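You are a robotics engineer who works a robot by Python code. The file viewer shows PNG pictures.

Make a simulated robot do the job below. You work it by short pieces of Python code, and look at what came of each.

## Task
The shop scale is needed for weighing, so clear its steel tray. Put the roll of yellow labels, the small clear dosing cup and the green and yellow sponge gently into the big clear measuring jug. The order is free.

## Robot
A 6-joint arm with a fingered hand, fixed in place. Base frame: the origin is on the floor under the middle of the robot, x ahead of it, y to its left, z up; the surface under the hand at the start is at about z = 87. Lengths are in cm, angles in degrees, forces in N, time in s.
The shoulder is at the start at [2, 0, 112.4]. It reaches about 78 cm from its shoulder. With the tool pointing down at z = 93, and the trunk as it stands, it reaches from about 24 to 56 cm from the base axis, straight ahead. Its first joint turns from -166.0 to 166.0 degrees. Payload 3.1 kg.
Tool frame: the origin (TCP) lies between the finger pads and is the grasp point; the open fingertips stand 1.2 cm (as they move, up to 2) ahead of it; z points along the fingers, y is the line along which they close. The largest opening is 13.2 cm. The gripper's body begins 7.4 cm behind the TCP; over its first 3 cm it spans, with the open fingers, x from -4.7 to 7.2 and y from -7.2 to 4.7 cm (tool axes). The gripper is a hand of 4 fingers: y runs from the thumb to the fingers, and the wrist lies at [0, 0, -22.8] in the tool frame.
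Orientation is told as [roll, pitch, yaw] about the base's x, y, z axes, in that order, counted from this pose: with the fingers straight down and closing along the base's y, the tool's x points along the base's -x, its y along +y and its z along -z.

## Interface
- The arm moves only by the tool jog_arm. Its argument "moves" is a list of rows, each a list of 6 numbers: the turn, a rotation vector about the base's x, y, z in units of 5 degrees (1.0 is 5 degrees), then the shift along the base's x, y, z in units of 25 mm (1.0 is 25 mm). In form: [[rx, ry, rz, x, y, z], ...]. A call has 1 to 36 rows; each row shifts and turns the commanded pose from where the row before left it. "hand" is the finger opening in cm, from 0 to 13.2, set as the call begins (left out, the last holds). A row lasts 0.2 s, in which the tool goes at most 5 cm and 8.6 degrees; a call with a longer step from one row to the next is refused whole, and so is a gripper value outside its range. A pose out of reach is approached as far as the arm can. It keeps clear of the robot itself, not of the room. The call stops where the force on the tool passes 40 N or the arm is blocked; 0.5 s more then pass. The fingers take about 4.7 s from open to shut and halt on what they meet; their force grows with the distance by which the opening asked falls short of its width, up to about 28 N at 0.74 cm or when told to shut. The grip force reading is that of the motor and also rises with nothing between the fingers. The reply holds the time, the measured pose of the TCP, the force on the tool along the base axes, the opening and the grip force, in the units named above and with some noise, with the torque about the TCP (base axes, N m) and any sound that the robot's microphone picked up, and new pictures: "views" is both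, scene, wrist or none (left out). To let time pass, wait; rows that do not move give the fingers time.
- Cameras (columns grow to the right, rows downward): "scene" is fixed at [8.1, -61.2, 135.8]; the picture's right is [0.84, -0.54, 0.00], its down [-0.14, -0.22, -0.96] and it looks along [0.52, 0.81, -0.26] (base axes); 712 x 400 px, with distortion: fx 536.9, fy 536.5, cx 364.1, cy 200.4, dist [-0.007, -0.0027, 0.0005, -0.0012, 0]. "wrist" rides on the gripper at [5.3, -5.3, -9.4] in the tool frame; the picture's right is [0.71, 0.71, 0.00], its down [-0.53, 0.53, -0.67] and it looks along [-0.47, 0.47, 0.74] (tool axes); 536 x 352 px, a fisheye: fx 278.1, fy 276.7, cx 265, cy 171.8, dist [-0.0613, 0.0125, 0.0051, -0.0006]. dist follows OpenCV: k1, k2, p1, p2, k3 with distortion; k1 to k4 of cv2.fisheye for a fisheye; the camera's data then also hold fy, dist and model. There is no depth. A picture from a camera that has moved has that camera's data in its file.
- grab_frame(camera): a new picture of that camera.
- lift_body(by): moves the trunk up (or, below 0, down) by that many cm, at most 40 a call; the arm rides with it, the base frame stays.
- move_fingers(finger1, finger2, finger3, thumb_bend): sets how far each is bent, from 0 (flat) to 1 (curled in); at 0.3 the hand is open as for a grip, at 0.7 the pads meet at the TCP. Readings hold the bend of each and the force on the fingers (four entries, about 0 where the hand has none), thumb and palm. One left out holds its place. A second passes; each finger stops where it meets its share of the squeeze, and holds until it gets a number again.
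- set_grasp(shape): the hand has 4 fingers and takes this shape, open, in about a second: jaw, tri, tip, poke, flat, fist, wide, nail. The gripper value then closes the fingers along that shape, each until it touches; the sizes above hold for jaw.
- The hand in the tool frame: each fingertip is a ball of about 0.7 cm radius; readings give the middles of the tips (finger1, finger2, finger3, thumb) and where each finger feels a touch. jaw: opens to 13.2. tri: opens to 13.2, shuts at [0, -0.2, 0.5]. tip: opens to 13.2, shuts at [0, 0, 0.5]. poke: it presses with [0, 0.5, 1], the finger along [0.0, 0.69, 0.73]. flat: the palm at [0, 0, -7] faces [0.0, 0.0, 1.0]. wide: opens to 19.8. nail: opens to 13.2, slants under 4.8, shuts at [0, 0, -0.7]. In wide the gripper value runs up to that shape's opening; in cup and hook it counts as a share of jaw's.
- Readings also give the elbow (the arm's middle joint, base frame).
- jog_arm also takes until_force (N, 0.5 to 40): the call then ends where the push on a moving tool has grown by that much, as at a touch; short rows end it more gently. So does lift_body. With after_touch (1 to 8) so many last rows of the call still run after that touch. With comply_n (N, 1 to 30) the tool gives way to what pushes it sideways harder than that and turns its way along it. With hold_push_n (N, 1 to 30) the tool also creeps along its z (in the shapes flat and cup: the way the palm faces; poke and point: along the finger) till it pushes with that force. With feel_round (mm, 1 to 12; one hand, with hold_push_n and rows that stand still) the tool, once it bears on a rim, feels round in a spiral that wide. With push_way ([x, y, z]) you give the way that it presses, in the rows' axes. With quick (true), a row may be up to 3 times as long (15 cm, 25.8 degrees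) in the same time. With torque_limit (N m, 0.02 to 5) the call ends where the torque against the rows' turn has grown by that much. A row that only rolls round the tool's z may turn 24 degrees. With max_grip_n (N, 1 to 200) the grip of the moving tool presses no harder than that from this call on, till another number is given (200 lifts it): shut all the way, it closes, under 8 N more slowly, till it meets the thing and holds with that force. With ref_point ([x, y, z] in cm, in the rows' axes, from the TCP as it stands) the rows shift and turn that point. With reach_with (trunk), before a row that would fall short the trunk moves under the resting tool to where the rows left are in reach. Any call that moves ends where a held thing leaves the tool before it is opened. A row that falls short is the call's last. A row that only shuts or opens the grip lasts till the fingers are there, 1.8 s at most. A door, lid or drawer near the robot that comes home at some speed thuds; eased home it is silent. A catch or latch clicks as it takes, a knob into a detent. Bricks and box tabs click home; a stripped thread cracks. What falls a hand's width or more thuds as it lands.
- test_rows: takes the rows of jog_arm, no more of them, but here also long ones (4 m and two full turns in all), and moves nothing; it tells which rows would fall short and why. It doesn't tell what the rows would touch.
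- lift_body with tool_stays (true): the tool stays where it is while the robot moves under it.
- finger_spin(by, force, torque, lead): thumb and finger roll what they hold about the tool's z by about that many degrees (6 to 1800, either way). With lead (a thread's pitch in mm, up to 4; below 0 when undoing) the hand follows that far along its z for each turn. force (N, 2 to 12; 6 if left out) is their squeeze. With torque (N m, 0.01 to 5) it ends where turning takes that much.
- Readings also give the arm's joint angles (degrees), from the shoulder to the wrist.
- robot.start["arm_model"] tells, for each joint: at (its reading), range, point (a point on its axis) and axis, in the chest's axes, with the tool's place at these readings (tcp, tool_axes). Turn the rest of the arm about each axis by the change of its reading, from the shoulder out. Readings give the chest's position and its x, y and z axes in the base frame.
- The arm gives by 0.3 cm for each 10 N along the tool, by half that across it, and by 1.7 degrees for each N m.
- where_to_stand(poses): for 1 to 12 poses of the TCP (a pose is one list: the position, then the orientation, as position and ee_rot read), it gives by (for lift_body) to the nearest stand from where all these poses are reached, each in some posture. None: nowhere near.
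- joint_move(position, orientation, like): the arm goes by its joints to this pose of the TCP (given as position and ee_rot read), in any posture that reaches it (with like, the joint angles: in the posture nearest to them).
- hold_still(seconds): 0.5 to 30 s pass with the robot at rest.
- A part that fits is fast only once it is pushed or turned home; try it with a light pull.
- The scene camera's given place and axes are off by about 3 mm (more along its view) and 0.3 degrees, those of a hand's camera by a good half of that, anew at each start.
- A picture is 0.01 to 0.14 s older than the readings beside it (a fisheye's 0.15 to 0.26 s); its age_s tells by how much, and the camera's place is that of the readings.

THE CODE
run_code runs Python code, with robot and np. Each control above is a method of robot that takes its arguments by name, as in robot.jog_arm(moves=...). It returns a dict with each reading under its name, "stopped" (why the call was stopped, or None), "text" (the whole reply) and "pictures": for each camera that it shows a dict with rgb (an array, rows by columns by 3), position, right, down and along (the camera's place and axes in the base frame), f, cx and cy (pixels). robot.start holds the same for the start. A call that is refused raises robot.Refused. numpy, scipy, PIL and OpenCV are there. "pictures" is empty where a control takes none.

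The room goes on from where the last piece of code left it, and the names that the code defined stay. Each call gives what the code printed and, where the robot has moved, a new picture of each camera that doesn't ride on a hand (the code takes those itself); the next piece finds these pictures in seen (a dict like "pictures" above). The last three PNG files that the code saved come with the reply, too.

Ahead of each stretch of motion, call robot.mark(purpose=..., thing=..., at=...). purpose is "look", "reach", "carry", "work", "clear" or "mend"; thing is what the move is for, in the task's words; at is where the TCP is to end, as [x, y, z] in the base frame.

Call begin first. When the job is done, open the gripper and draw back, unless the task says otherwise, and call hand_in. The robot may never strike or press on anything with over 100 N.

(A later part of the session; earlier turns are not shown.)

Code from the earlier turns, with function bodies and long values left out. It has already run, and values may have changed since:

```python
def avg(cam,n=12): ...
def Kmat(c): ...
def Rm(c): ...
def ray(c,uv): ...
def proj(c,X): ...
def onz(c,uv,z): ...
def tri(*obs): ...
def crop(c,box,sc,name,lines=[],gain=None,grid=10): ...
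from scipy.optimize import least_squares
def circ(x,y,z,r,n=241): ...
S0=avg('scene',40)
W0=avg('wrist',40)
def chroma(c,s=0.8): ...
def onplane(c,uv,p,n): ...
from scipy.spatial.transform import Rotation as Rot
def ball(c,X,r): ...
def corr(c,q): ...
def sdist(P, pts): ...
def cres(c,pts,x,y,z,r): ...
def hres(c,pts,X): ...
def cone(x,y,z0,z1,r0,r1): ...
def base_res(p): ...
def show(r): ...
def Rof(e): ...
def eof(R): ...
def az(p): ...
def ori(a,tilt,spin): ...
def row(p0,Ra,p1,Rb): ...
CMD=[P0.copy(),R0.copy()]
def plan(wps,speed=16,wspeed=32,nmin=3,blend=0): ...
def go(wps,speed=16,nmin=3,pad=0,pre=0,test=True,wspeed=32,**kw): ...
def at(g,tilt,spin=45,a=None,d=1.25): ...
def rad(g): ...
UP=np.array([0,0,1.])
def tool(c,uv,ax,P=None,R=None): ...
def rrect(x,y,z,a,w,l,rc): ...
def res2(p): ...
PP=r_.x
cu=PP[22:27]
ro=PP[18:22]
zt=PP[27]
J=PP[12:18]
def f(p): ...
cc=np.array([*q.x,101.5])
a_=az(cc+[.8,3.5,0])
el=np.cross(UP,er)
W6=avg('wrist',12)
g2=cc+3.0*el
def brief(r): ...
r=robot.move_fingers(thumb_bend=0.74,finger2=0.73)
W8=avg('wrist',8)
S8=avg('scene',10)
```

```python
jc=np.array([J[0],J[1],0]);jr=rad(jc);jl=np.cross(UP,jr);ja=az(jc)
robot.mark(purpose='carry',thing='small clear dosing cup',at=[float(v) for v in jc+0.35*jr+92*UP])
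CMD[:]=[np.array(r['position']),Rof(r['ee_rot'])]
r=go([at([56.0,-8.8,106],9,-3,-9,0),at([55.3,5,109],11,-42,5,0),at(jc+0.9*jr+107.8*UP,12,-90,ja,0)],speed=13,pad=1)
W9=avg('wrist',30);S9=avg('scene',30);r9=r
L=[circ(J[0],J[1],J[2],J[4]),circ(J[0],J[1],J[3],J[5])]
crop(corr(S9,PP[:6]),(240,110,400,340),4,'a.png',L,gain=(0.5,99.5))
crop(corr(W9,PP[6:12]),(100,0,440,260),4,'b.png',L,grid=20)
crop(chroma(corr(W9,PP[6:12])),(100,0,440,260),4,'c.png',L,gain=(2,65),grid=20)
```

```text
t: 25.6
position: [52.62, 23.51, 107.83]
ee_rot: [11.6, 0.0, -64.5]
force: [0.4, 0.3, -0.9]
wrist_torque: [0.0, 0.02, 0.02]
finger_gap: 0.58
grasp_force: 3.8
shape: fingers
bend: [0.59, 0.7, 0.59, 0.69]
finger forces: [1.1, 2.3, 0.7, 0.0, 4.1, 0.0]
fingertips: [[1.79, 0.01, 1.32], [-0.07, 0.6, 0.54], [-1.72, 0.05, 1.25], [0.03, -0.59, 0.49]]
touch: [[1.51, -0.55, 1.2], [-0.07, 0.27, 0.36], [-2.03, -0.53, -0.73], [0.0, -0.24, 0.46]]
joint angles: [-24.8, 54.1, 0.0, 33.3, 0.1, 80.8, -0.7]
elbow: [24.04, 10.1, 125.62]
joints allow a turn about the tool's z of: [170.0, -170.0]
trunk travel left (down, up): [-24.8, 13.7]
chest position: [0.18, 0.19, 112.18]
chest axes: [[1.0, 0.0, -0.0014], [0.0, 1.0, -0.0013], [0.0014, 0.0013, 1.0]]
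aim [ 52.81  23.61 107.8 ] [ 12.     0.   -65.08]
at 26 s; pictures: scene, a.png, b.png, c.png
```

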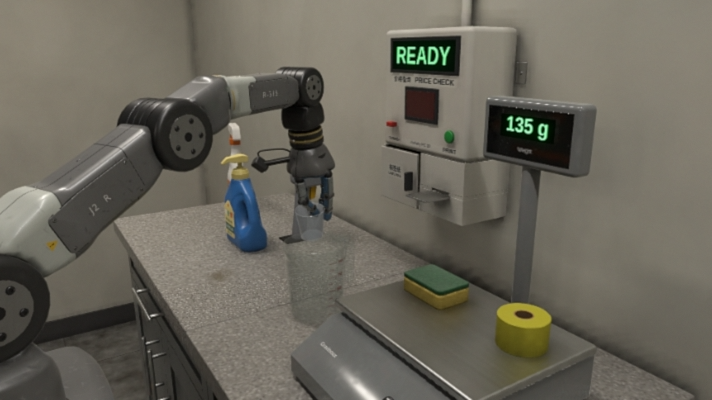

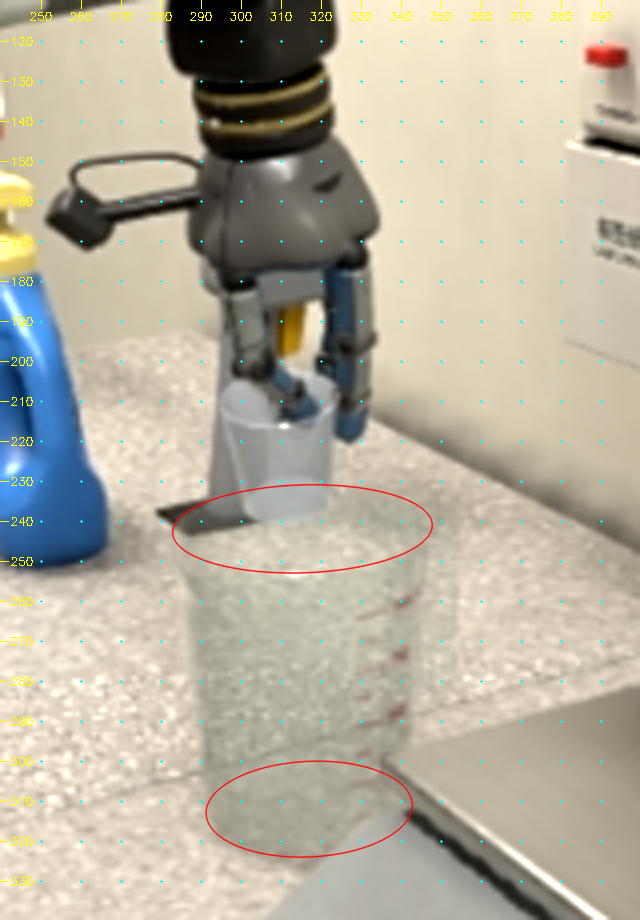

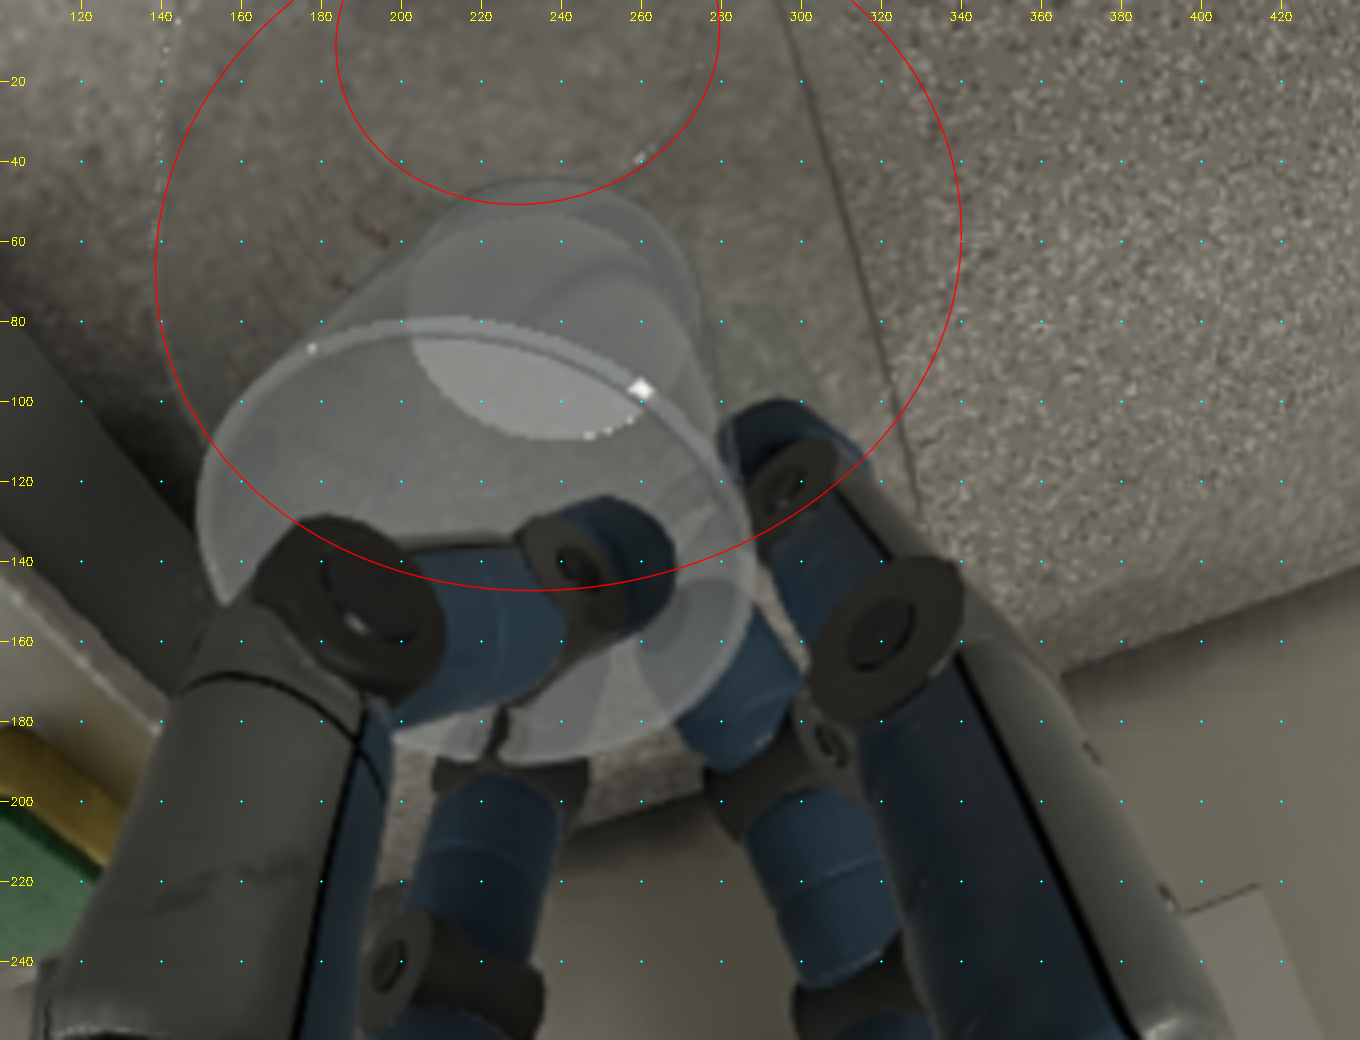

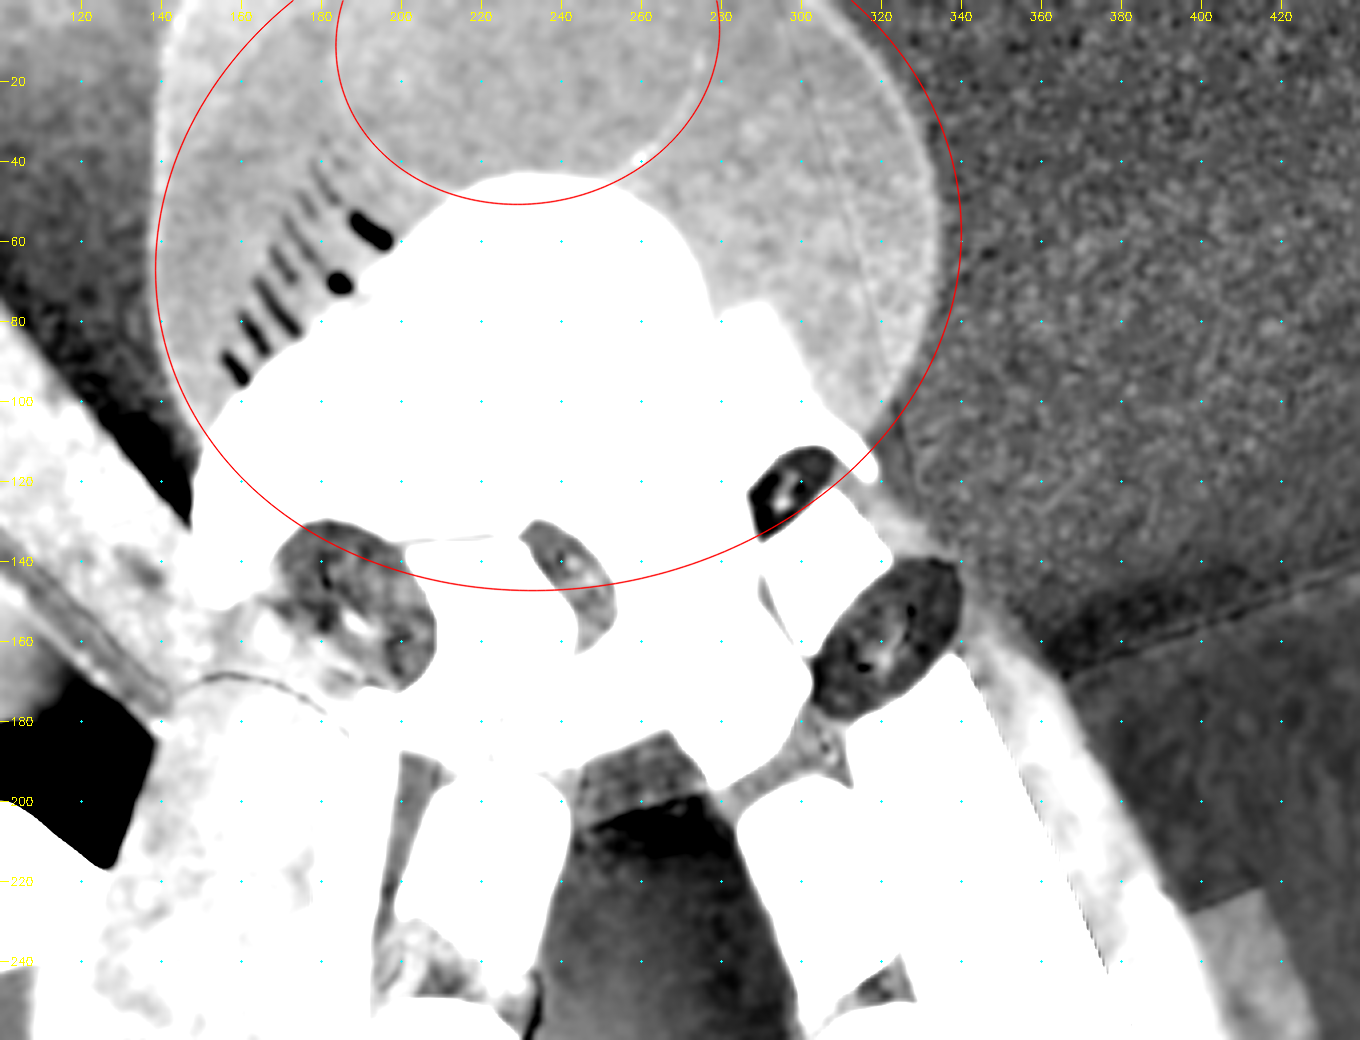

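```python
def res3(p):
    W=corr(W9,p[6:12]);x,y,z0,z1,r0,r1=p[12:18]
    return np.r_[res2(p),cres(W,[(304,0),(321.5,20),(332,40),(335.3,60),(331.5,82),(321,102),(136.5,65),(139,85),(146,103)],x,y,z1,r1)/.8,
      cres(W,[(260,39),(275,15)],x,y,z0+.3,r0-.3)/2,
      cres(corr(W6,p[6:12]),[(71,82),(100,49),(155.5,100),(95,125)],*p[18:22])/1.2]
r_=least_squares(res3,PP);show(r_);PP=r_.x;J=PP[12:18];cu=PP[22:27];ro=PP[18:22];zt=PP[27];sp=PP[28:35]
Wc=corr(W9,PP[6:12])
for uv in [(138,40),(140,15),(143,0)]:
    X=onz(Wc,uv,J[3])-[J[0],J[1],0];print('spout',np.hypot(X[0],X[1]),np.degrees(np.arctan2(X[1],X[0])))
for uv in [(173,88),(181,85.5),(191,85),(198,89),(202,96),(206,106),(166.5,158)]:
    X=onz(corr(W0,PP[6:12]),uv,J[3])-[J[0],J[1],0];print('spout0',np.hypot(X[0],X[1]),np.degrees(np.arctan2(X[1],X[0])))
CT=np.array([[.7071,.7071,0],[-.526,.526,-.668],[-.4725,.4725,.744]]);U_,_,V_=np.linalg.svd(CT);CT=U_@V_
def pose_of(W):
    M=Rm(W);U_,_,V_=np.linalg.svd(M);R=(U_@V_).T@CT
    return W['position']-R@np.array([5.31,-5.31,-9.43]),R
P9,R9=pose_of(W9);print(P9,eof(R9))
def cupin(q,P,R):
    Q=Rot.from_rotvec([q[3],q[4],0]).as_matrix()
    a=circ(0,0,0,cu[4],61)@Q.T+q[:3];b=circ(0,0,cu[2]-zt,cu[3],61)@Q.T+q[:3]
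    return a@R.T+P,b@R.T+P
def f(q):
    a,b=cupin(q,P9,R9)
    return np.r_[hres(Wc,[(149,128),(160,100),(212,79),(260,95),(289,140),(270,178),(230,191)],a),hres(Wc,[(235,44),(265,57),(213,52),(275,78)],np.r_[a,b]),
       2*hres(corr(S9,PP[:6]),[(295,212),(300,235),(311,240),(322.5,232),(323.5,210)],np.r_[a,b])]
q=least_squares(f,[0,-2.7,-.8,0,0.1]);CQ=q.x;print(CQ,np.degrees(CQ[3:]),q.fun)
a,b=cupin(CQ,np.zeros(3),np.eye(3));print(a.mean(0),b.mean(0))
for uv in [(260,172.5),(251,165),(267.5,168),(278,163.5),(288,162)]:
    X=R9.T@(onplane(corr(S9,PP[:6]),uv,P9,R9@[1,1,0])-P9);print('cam',np.hypot(X[0],X[1]),X[2])
```

```text
qs [ 0.06  0.    0.27  0.33 -0.24  0.06] [0.2  0.2  0.16 0.13 0.13 0.11]
qw [ 0.07 -0.04  0.08 -0.22  0.26 -0.07] [0.05 0.05 0.07 0.1  0.08 0.07]
jug [ 51.91  23.05  87.23 101.61   5.     5.93] [0.05 0.04 0.14 0.09 0.06 0.04]
roll [ 61.79 -17.87 101.64   3.51] [0.07 0.05 0.1  0.03]
cup [ 63.76  -9.86 102.91   2.03   2.73] [0.07 0.06 0.11 0.06 0.04]
tray [97.43] [0.1]
rest [ 61.78   0.22 100.52  -0.32   6.56   9.51   0.93] [0.06 0.08 0.11 0.72 0.1  0.13 0.17]
cost 25.59800703663619 180
spout 6.176732834156218 -140.88865492395317
spout 6.752376408919406 -153.2895922498864
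spout 7.147096284616206 -159.74364289382373
spout0 6.111569270753575 -140.34721653324803
spout0 6.6352325356840565 -151.02400944666402
spout0 7.152895460163271 -162.56726903321302
spout0 7.064701133514501 -171.96284546406568
spout0 6.505975938881542 178.7520233044419
spout0 5.838813405957706 164.10757108020238
spout0 7.395124265196864 20.046539862191967
[ 52.79  23.56 107.69] [ 11.61  -0.13 -64.47]
[-0.19 -2.34 -1.1   0.01  0.09] [0.8  5.12] [ 1.09  1.19  0.06  0.62  0.85  1.37  0.66  0.55  1.    1.6   0.56 -0.57
 -1.62  0.99  1.45  3.04]
[-0.15 -2.34 -1.11] [ 0.33 -2.42  4.36]
cam 8.947988828733026 -9.024728454276916
cam 10.193287908539421 -10.688320156198923
cam 7.530016497332971 -9.592000484221263
cam 5.60190621358599 -10.058337271355388
cam 3.84555288107736 -9.994593639560827
at 26 s; pictures: none, as the robot has not moved
```

```python
jc=np.array([J[0],J[1],0]);jr=rad(jc);jl=np.cross(UP,jr);ja=az(jc)
_go=go
def go(wps,**kw):
    global r
    CMD[:]=[np.array(r['position'],float),Rof(r['ee_rot'])]
    import io,contextlib
    with contextlib.redirect_stdout(io.StringIO()): r=_go(wps,**kw)
    brief(r);print('aim',wps[-1][0],eof(wps[-1][1]));return r
r=go([at(jc+0.7*jr+101*UP,8,-90,ja,0),at(jc+0.4*jr+93.8*UP,4.5,-90,ja,0)],speed=6,pad=1)
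W10=avg('wrist',12);S10=avg('scene',25)
L=[circ(J[0],J[1],J[2],J[4]),circ(J[0],J[1],J[3],J[5])]
crop(corr(S10,PP[:6]),(240,190,380,340),7,'a.png',L,gain=(0.5,99.5))
crop(corr(W10,PP[6:12]),(0,0,536,352),2,'b.png',L[:1],grid=0)
```

```text
t: 29.3
position: [52.32, 23.13, 93.61]
ee_rot: [4.7, 0.2, -65.4]
force: [0.2, 0.6, 0.8]
wrist_torque: [-0.03, -0.03, 0.01]
finger_gap: 0.58
grasp_force: 3.5
shape: fingers
bend: [0.59, 0.7, 0.59, 0.69]
finger forces: [1.1, 2.3, 0.7, 0.0, 4.2, 0.0]
fingertips: [[1.79, 0.01, 1.32], [-0.07, 0.6, 0.54], [-1.72, 0.05, 1.25], [0.03, -0.59, 0.49]]
touch: [[1.51, -0.51, 1.35], [-0.17, 0.24, 0.39], [-2.02, -0.4, -0.77], [0.04, -0.16, 0.49]]
joint angles: [-24.6, 65.6, 0.0, 39.8, 0.3, 69.7, -0.1]
aim [52.27 23.22 93.8 ] [  4.5    0.   -65.22]
at 29 s; pictures: scene, a.png, b.png
```

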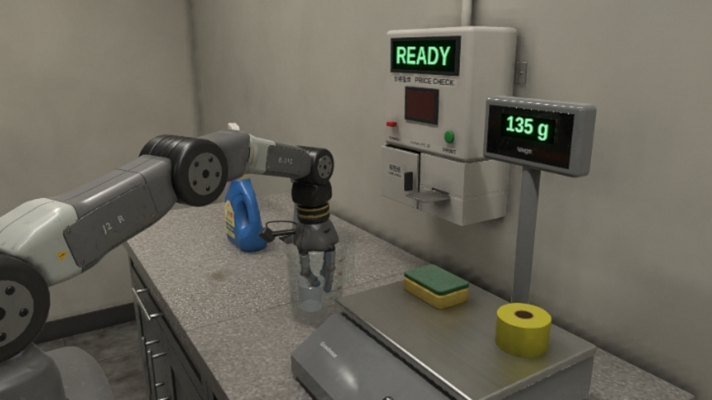

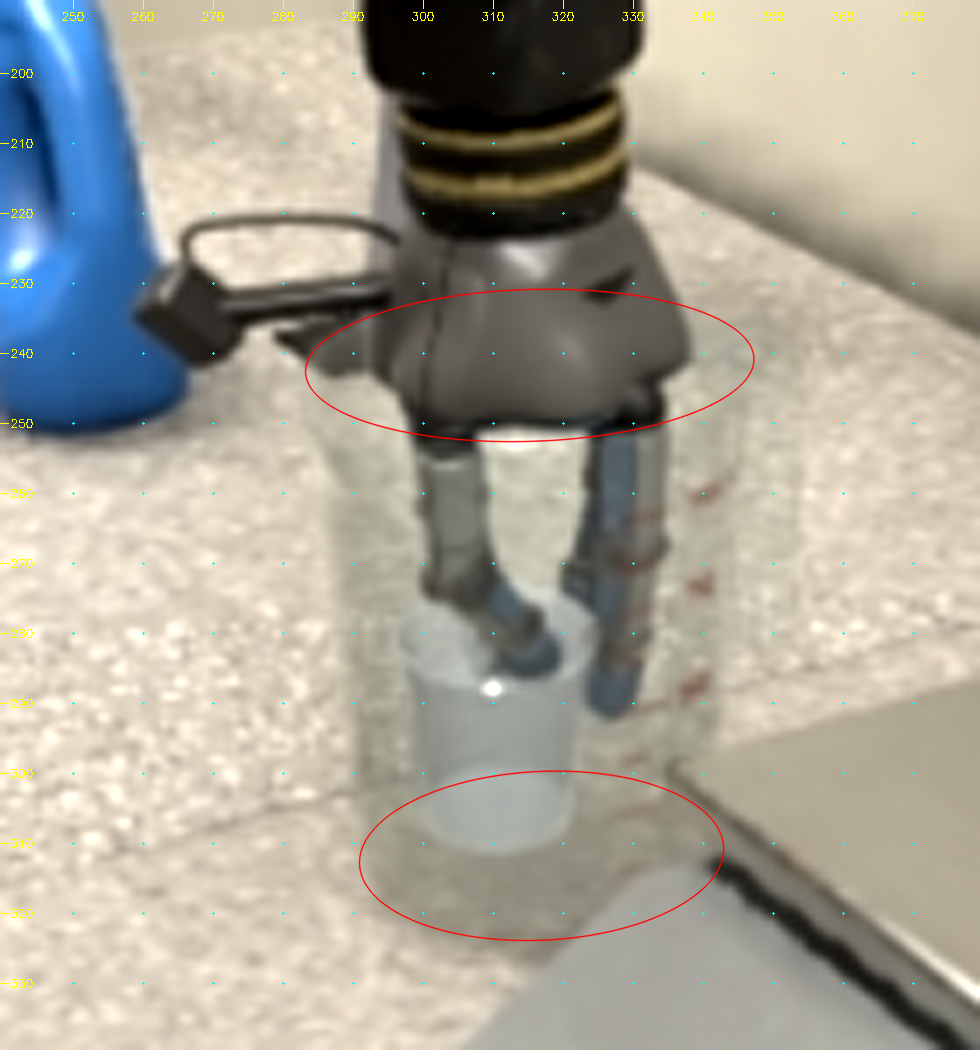

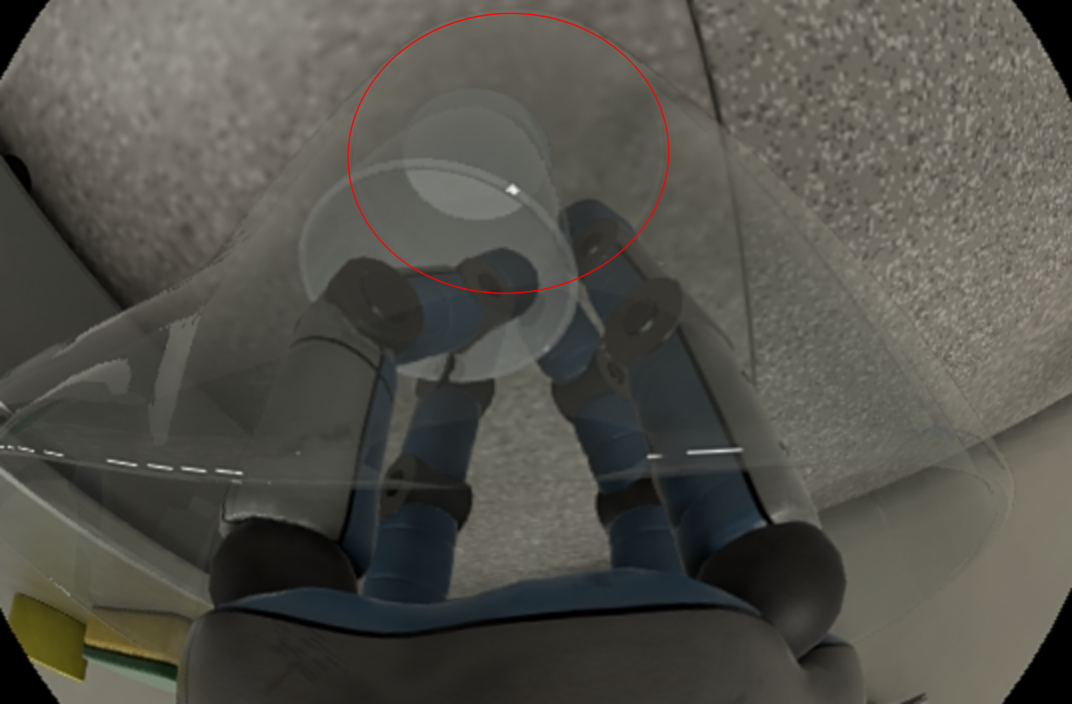

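```python
r=go([at(jc+0.1*jr+92.05*UP,3.5,-90,ja,0)],speed=1.3,until_force=1.5)
W10=avg('wrist',12);S10=avg('scene',25)
crop(corr(S10,PP[:6]),(240,190,380,340),7,'a.png',L,gain=(0.5,99.5))
crop(corr(W10,PP[6:12]),(0,0,536,352),2,'b.png',L[:1],grid=0)
```

```text
t: 31.4
position: [52.1, 23.2, 92.12]
ee_rot: [3.5, -0.4, -65.4]
force: [-0.2, -0.3, -0.2]
wrist_torque: [0.0, 0.01, 0.03]
finger_gap: 0.58
grasp_force: 3.8
shape: fingers
bend: [0.59, 0.7, 0.59, 0.69]
finger forces: [1.1, 2.4, 0.8, 0.0, 4.2, 0.0]
fingertips: [[1.79, 0.01, 1.32], [-0.07, 0.6, 0.54], [-1.72, 0.05, 1.25], [0.03, -0.59, 0.49]]
touch: [[1.49, -0.49, 1.21], [-0.11, 0.2, 0.38], [-1.99, -0.49, -0.69], [-0.07, -0.15, 0.52]]
joint angles: [-24.9, 67.7, 0.0, 39.1, -0.4, 69.6, 0.5]
aim [52.   23.09 92.05] [  3.5    0.   -65.22]
at 31 s; pictures: scene, a.png, b.png
```

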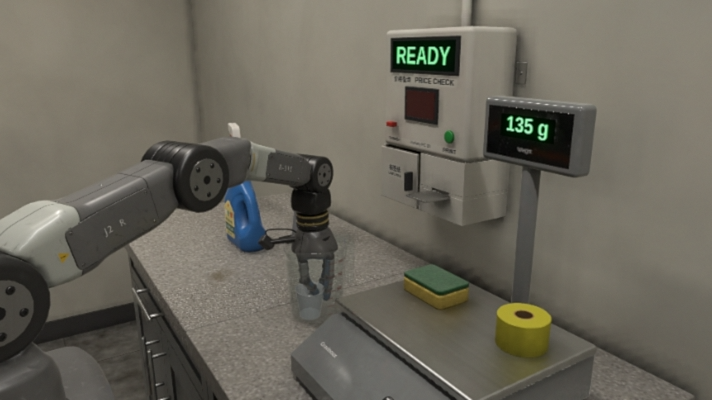

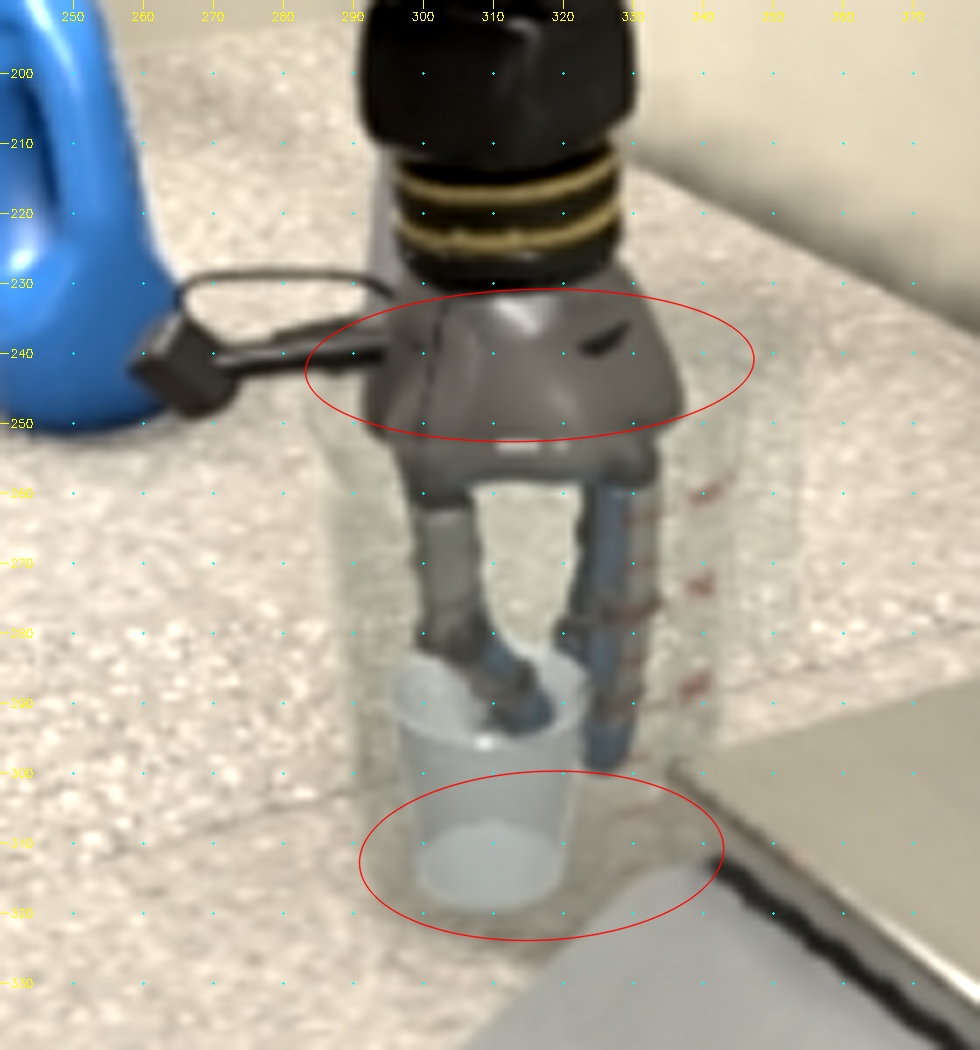

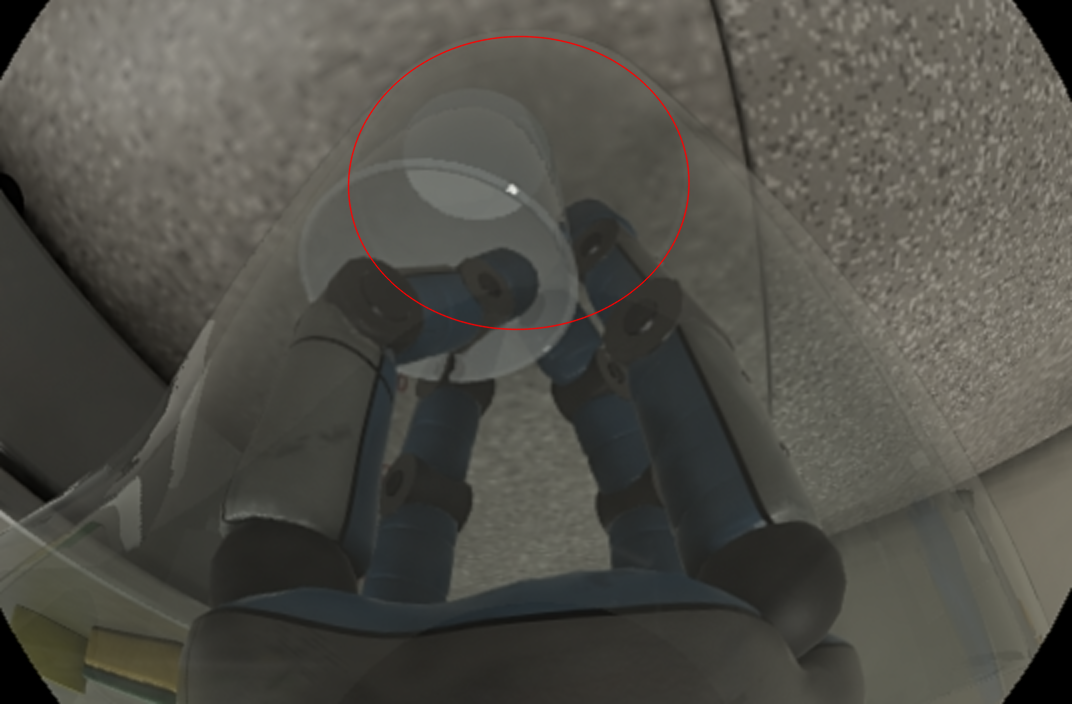

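```python
r=go([at(jc-0.08*jr+92.0*UP,3.0,-90,ja,0)],speed=1.0,nmin=2,until_force=1.5)
robot.mark(purpose='clear',thing='small clear dosing cup',at=[float(v) for v in jc+0.7*jr+106*UP])
r=robot.move_fingers(thumb_bend=0.66,finger2=0.68);brief(r)
W10=avg('wrist',12);S10=avg('scene',25)
crop(corr(S10,PP[:6]),(240,190,380,340),7,'a.png',L,gain=(0.5,99.5))
crop(corr(W10,PP[6:12]),(0,0,536,352),2,'b.png',L[:1],grid=0)
```

```text
t: 32.5
position: [51.76, 23.07, 92.01]
ee_rot: [3.1, -0.1, -65.4]
force: [1.3, 0.9, -0.2]
wrist_torque: [-0.05, 0.03, 0.03]
finger_gap: 0.58
grasp_force: 4.3
shape: fingers
bend: [0.59, 0.7, 0.59, 0.69]
finger forces: [1.0, 2.7, 1.0, 0.0, 4.1, 0.1]
fingertips: [[1.79, 0.01, 1.32], [0.0, 0.75, 0.5], [-1.72, 0.05, 1.25], [0.03, -0.6, 0.41]]
touch: [[1.52, -0.46, 1.24], [-0.08, 0.2, 0.36], [-1.96, -0.46, -0.78], [-0.04, -0.24, 0.45]]
joint angles: [-24.8, 67.0, 0.0, 40.8, 0.0, 69.0, 0.2]
aim [51.84 23.02 92.  ] [  3.     0.   -65.22]
t: 33.4
position: [51.76, 23.08, 92.01]
ee_rot: [3.1, 0.0, -65.4]
force: [0.2, 0.1, -0.4]
mean force: [0.41, 0.15, -0.09]
wrist_torque: [-0.03, -0.03, 0.04]
finger_gap: 0.75
grasp_force: 0.2
shape: fingers
bend: [0.59, 0.69, 0.59, 0.67]
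finger forces: [0.3, 0.0, 0.2, 0.0, 0.0, 0.0]
fingertips: [[1.79, 0.01, 1.32], [0.04, 0.98, 0.42], [-1.72, 0.05, 1.25], [0.05, -1.07, 0.53]]
joint angles: [-24.8, 67.0, 0.0, 40.8, 0.0, 68.9, 0.2]
at 33 s; pictures: scene, a.png, b.png
```

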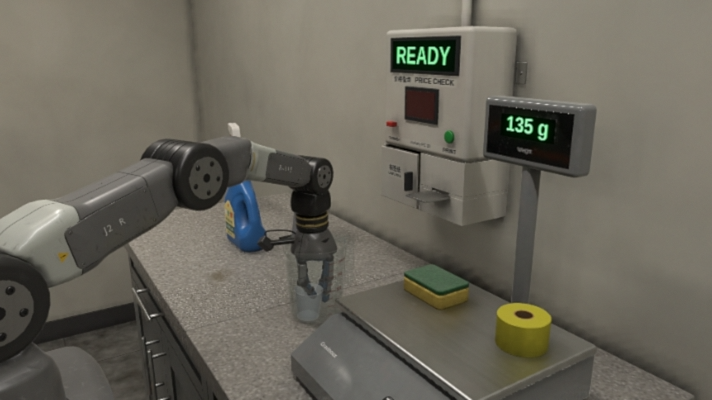

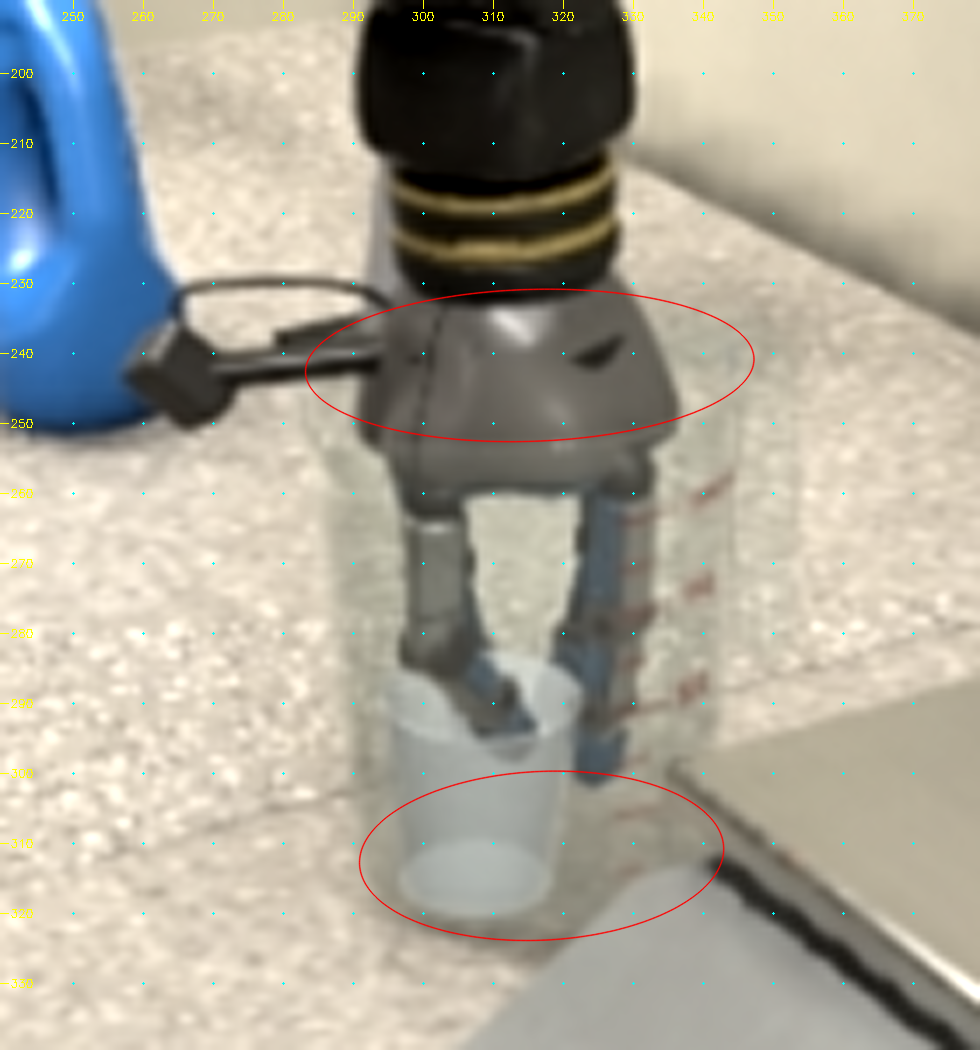

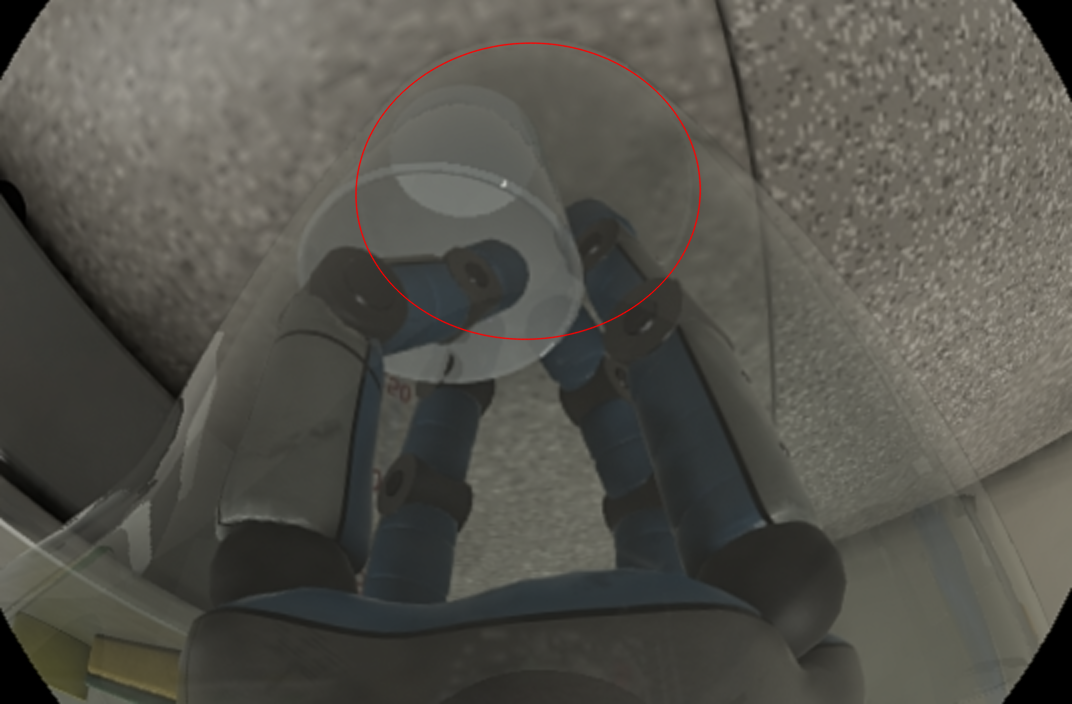

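```python
r=go([at(jc+0.25*jr+92.35*UP,3.6,-90,ja,0),at(jc+0.38*jr+95.2*UP,4.8,-90,ja,0),at(jc+0.7*jr+101*UP,8,-90,ja,0),at(jc+0.9*jr+105.3*UP,10.5,-90,ja,0)],speed=6,pad=0)
W11=avg('wrist',25);S11=avg('scene',25);r11=r
crop(corr(S11,PP[:6]),(240,190,380,340),6,'a.png',L,gain=(0.5,99.5))
cj=jc-2.4*jr
crop(corr(W11,PP[6:12]),(90,0,400,220),4,'b.png',L+[circ(cj[0],cj[1],87.5,cu[3]),circ(cj[0],cj[1],93,cu[4])],grid=20)
```

```text
t: 36.7
position: [52.8, 23.39, 105.37]
ee_rot: [10.4, 0.0, -64.8]
force: [-0.5, -1.2, -0.1]
wrist_torque: [-0.05, 0.0, 0.02]
finger_gap: 0.86
grasp_force: 0.1
shape: fingers
bend: [0.59, 0.68, 0.59, 0.66]
finger forces: [0.1, 0.0, 0.1, 0.1, 0.0, 0.0]
fingertips: [[1.79, 0.01, 1.32], [0.04, 0.98, 0.42], [-1.72, 0.05, 1.25], [0.03, -1.38, 0.5]]
joint angles: [-24.6, 54.6, 0.0, 37.4, 0.1, 77.4, -0.6]
aim [ 52.73  23.43 105.3 ] [ 10.5    0.   -65.22]
at 37 s; pictures: scene, a.png, b.png
```

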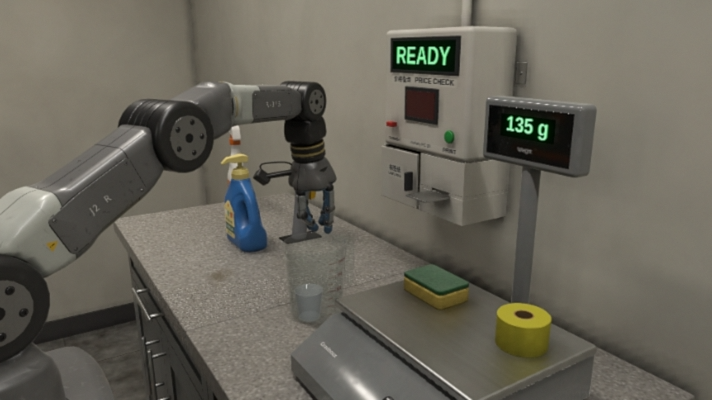

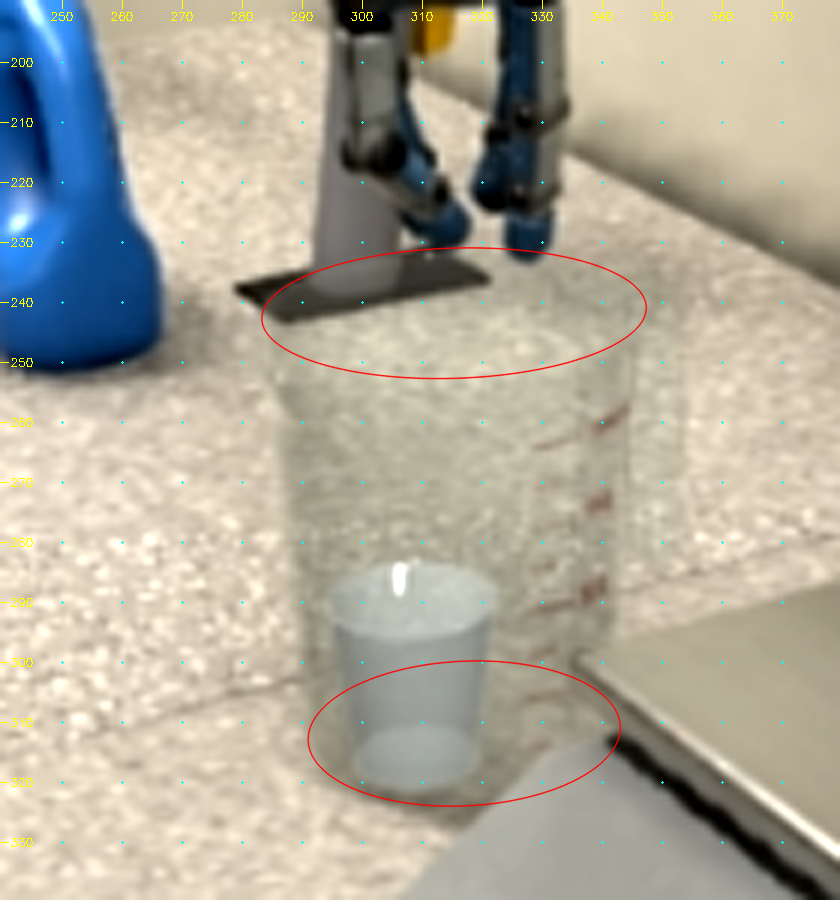

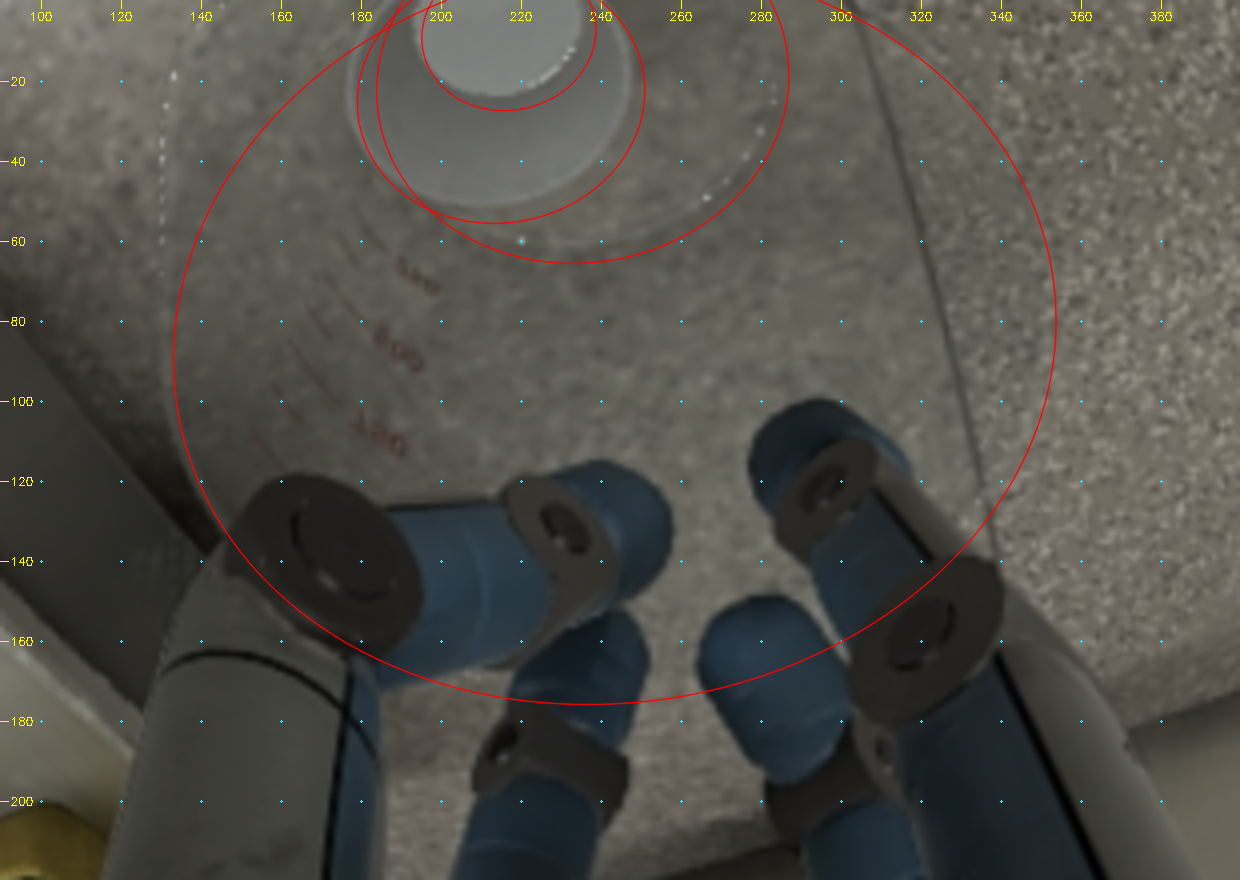

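```python
bend=lambda rr: float(0.3+(7.25-rr)/16.4)
gs=np.array([sp[0],sp[1]+sp[5]/2-1.4,99.05]);Rs_=ori(0,10.5,-90)
Ps_=gs-2.0*Rs_[:,1]-0.5*Rs_[:,2]
robot.mark(purpose='reach',thing='green and yellow sponge',at=[float(v) for v in Ps_])
r=robot.move_fingers(finger1=0.51,finger3=0.0,finger2=bend(6.8),thumb_bend=bend(2.7));brief(r)
r=go([(np.array([56,13,106.3]),ori(11,12,-90)),(Ps_+[-0.3,0,4.0],ori(0,12.5,-90))],speed=12,pad=1,max_grip_n=3)
W12=avg('wrist',15);S12=avg('scene',12);r12=r
LS=[rrect(*sp),rrect(sp[0],sp[1],zt,*sp[3:])]
crop(corr(S12,PP[:6]),(370,190,520,330),6,'a.png',LS,gain=(0.5,99.5))
crop(corr(W12,PP[6:12]),(90,0,430,260),4,'b.png',LS,grid=20)
```

```text
t: 38.0
position: [52.81, 23.39, 105.34]
ee_rot: [10.4, 0.0, -64.8]
force: [0.0, -0.1, 0.0]
mean force: [-0.01, -0.17, 0.0]
wrist_torque: [0.0, 0.01, -0.04]
finger_gap: 1.59
grasp_force: 0.1
shape: fingers
bend: [0.57, 0.6, 0.52, 0.62]
finger forces: [0.0, 0.0, 0.0, 0.1, 0.0, 0.0]
fingertips: [[2.31, 0.01, 1.3], [0.01, 1.98, 0.83], [-2.93, 0.0, 1.52], [-0.02, -1.87, 0.5]]
joint angles: [-24.6, 54.7, 0.0, 37.4, 0.1, 77.5, -0.6]
t: 41.1
position: [59.47, 3.51, 103.11]
ee_rot: [12.3, 0.1, -89.9]
force: [-0.3, -0.6, 0.7]
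wrist_torque: [0.0, 0.0, -0.01]
finger_gap: 2.79
grasp_force: 0.0
shape: fingers
bend: [0.53, 0.45, 0.45, 0.57]
finger forces: [0.0, 0.0, 0.0, 0.0, 0.1, 0.0]
fingertips: [[3.09, 0.03, 1.33], [0.04, 4.63, 1.2], [-4.17, 0.02, 1.39], [-0.03, -2.94, 0.64]]
joint angles: [-3.7, 59.1, 0.0, 33.7, -0.7, 74.8, 3.7]
aim [ 59.42   3.57 103.18] [ 12.5   0.  -90. ]
at 41 s; pictures: scene, a.png, b.png
```

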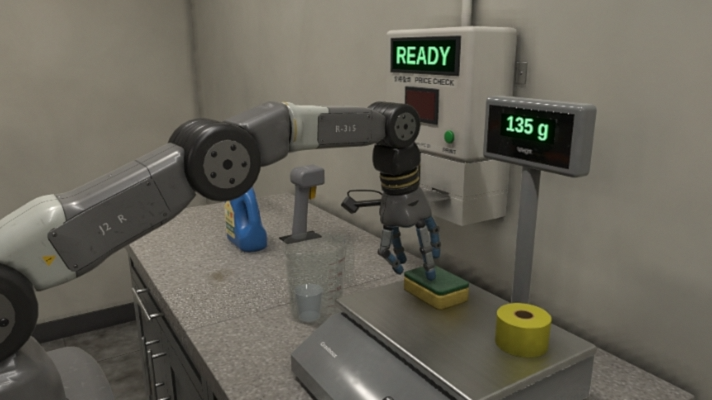

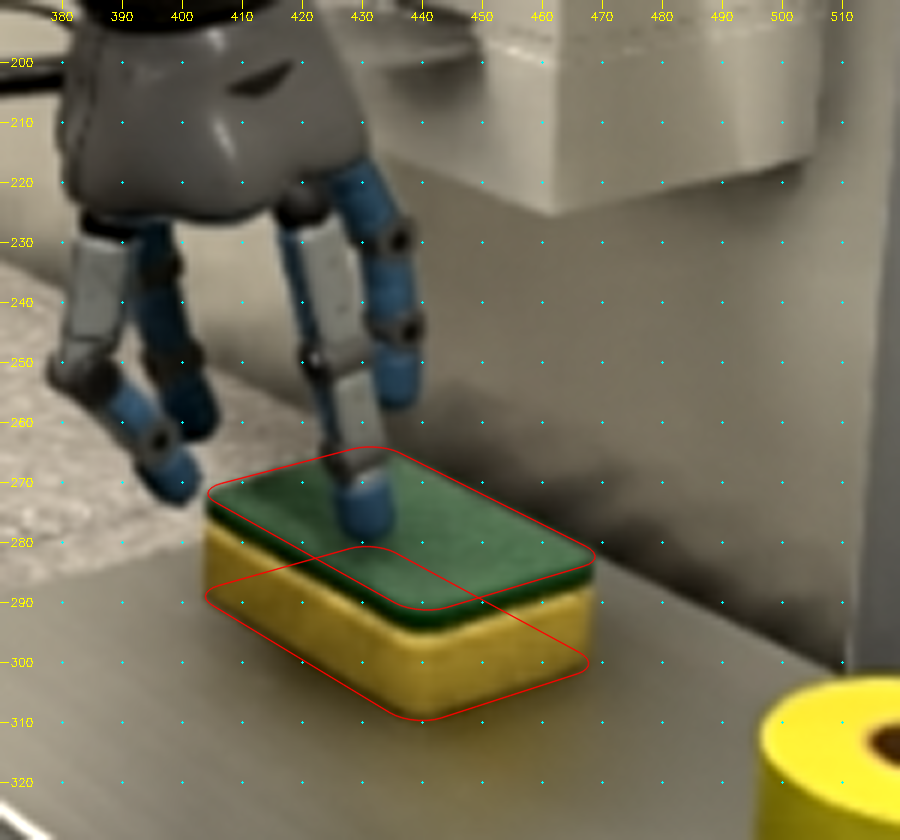

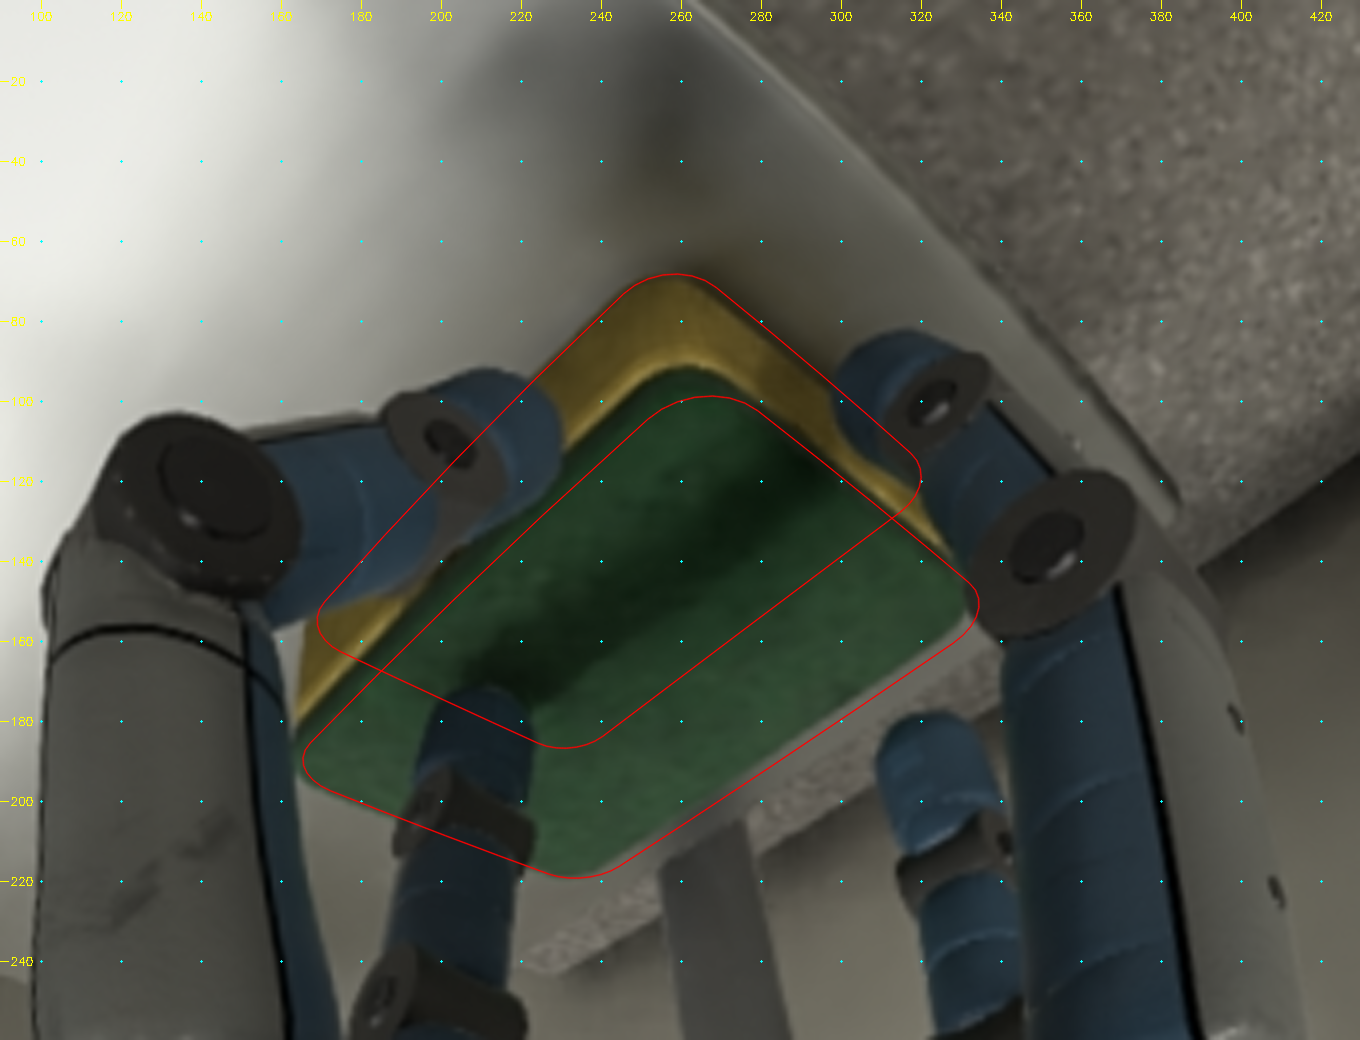

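```python
r=robot.move_fingers(finger3=0.0,finger2=bend(6.8),thumb_bend=bend(2.7));brief(r)
Wc=corr(W12,PP[6:12])
def f(p):
    top=rrect(p[0],p[1],sp[2],p[2],*sp[4:]);X=np.r_[top,rrect(p[0],p[1],zt+.1,p[2],*sp[4:])]
    return np.r_[hres(Wc,[(226,93),(257,68),(290,94),(330,156),(280,191),(250,211),(230,218.5),(185,204),(163,188)],X),
      .5*hres(corr(S0,PP[:6]),[(403.6,280),(418,267),(431,263.6),(450,272.5),(468.3,290),(455,305),(440,309),(420,299.5)],X)]
q=least_squares(f,[sp[0],sp[1],0]);print(q.x,q.fun);spq=q.x
```

```text
t: 42.4
position: [59.47, 3.52, 103.11]
ee_rot: [12.3, 0.1, -89.9]
force: [0.0, -0.3, -0.8]
mean force: [0.17, 0.04, -0.1]
wrist_torque: [-0.01, -0.01, 0.0]
finger_gap: 3.02
grasp_force: 0.1
shape: fingers
bend: [0.51, 0.43, 0.44, 0.57]
finger forces: [0.0, 0.0, 0.0, 0.0, 0.0, 0.0]
fingertips: [[3.32, 0.0, 1.26], [0.02, 5.05, 1.19], [-4.53, 0.0, 1.37], [-0.03, -2.94, 0.64]]
joint angles: [-3.7, 59.1, 0.0, 33.8, -0.7, 74.8, 3.7]
[61.67  0.08 -0.83] [ 1.44 -1.49  1.2   0.2   0.41  0.04  0.89 -0.45  0.27 -0.23 -0.21 -0.39
  0.09 -0.01  0.11  0.25 -0.04]
at 42 s; pictures: scene
```

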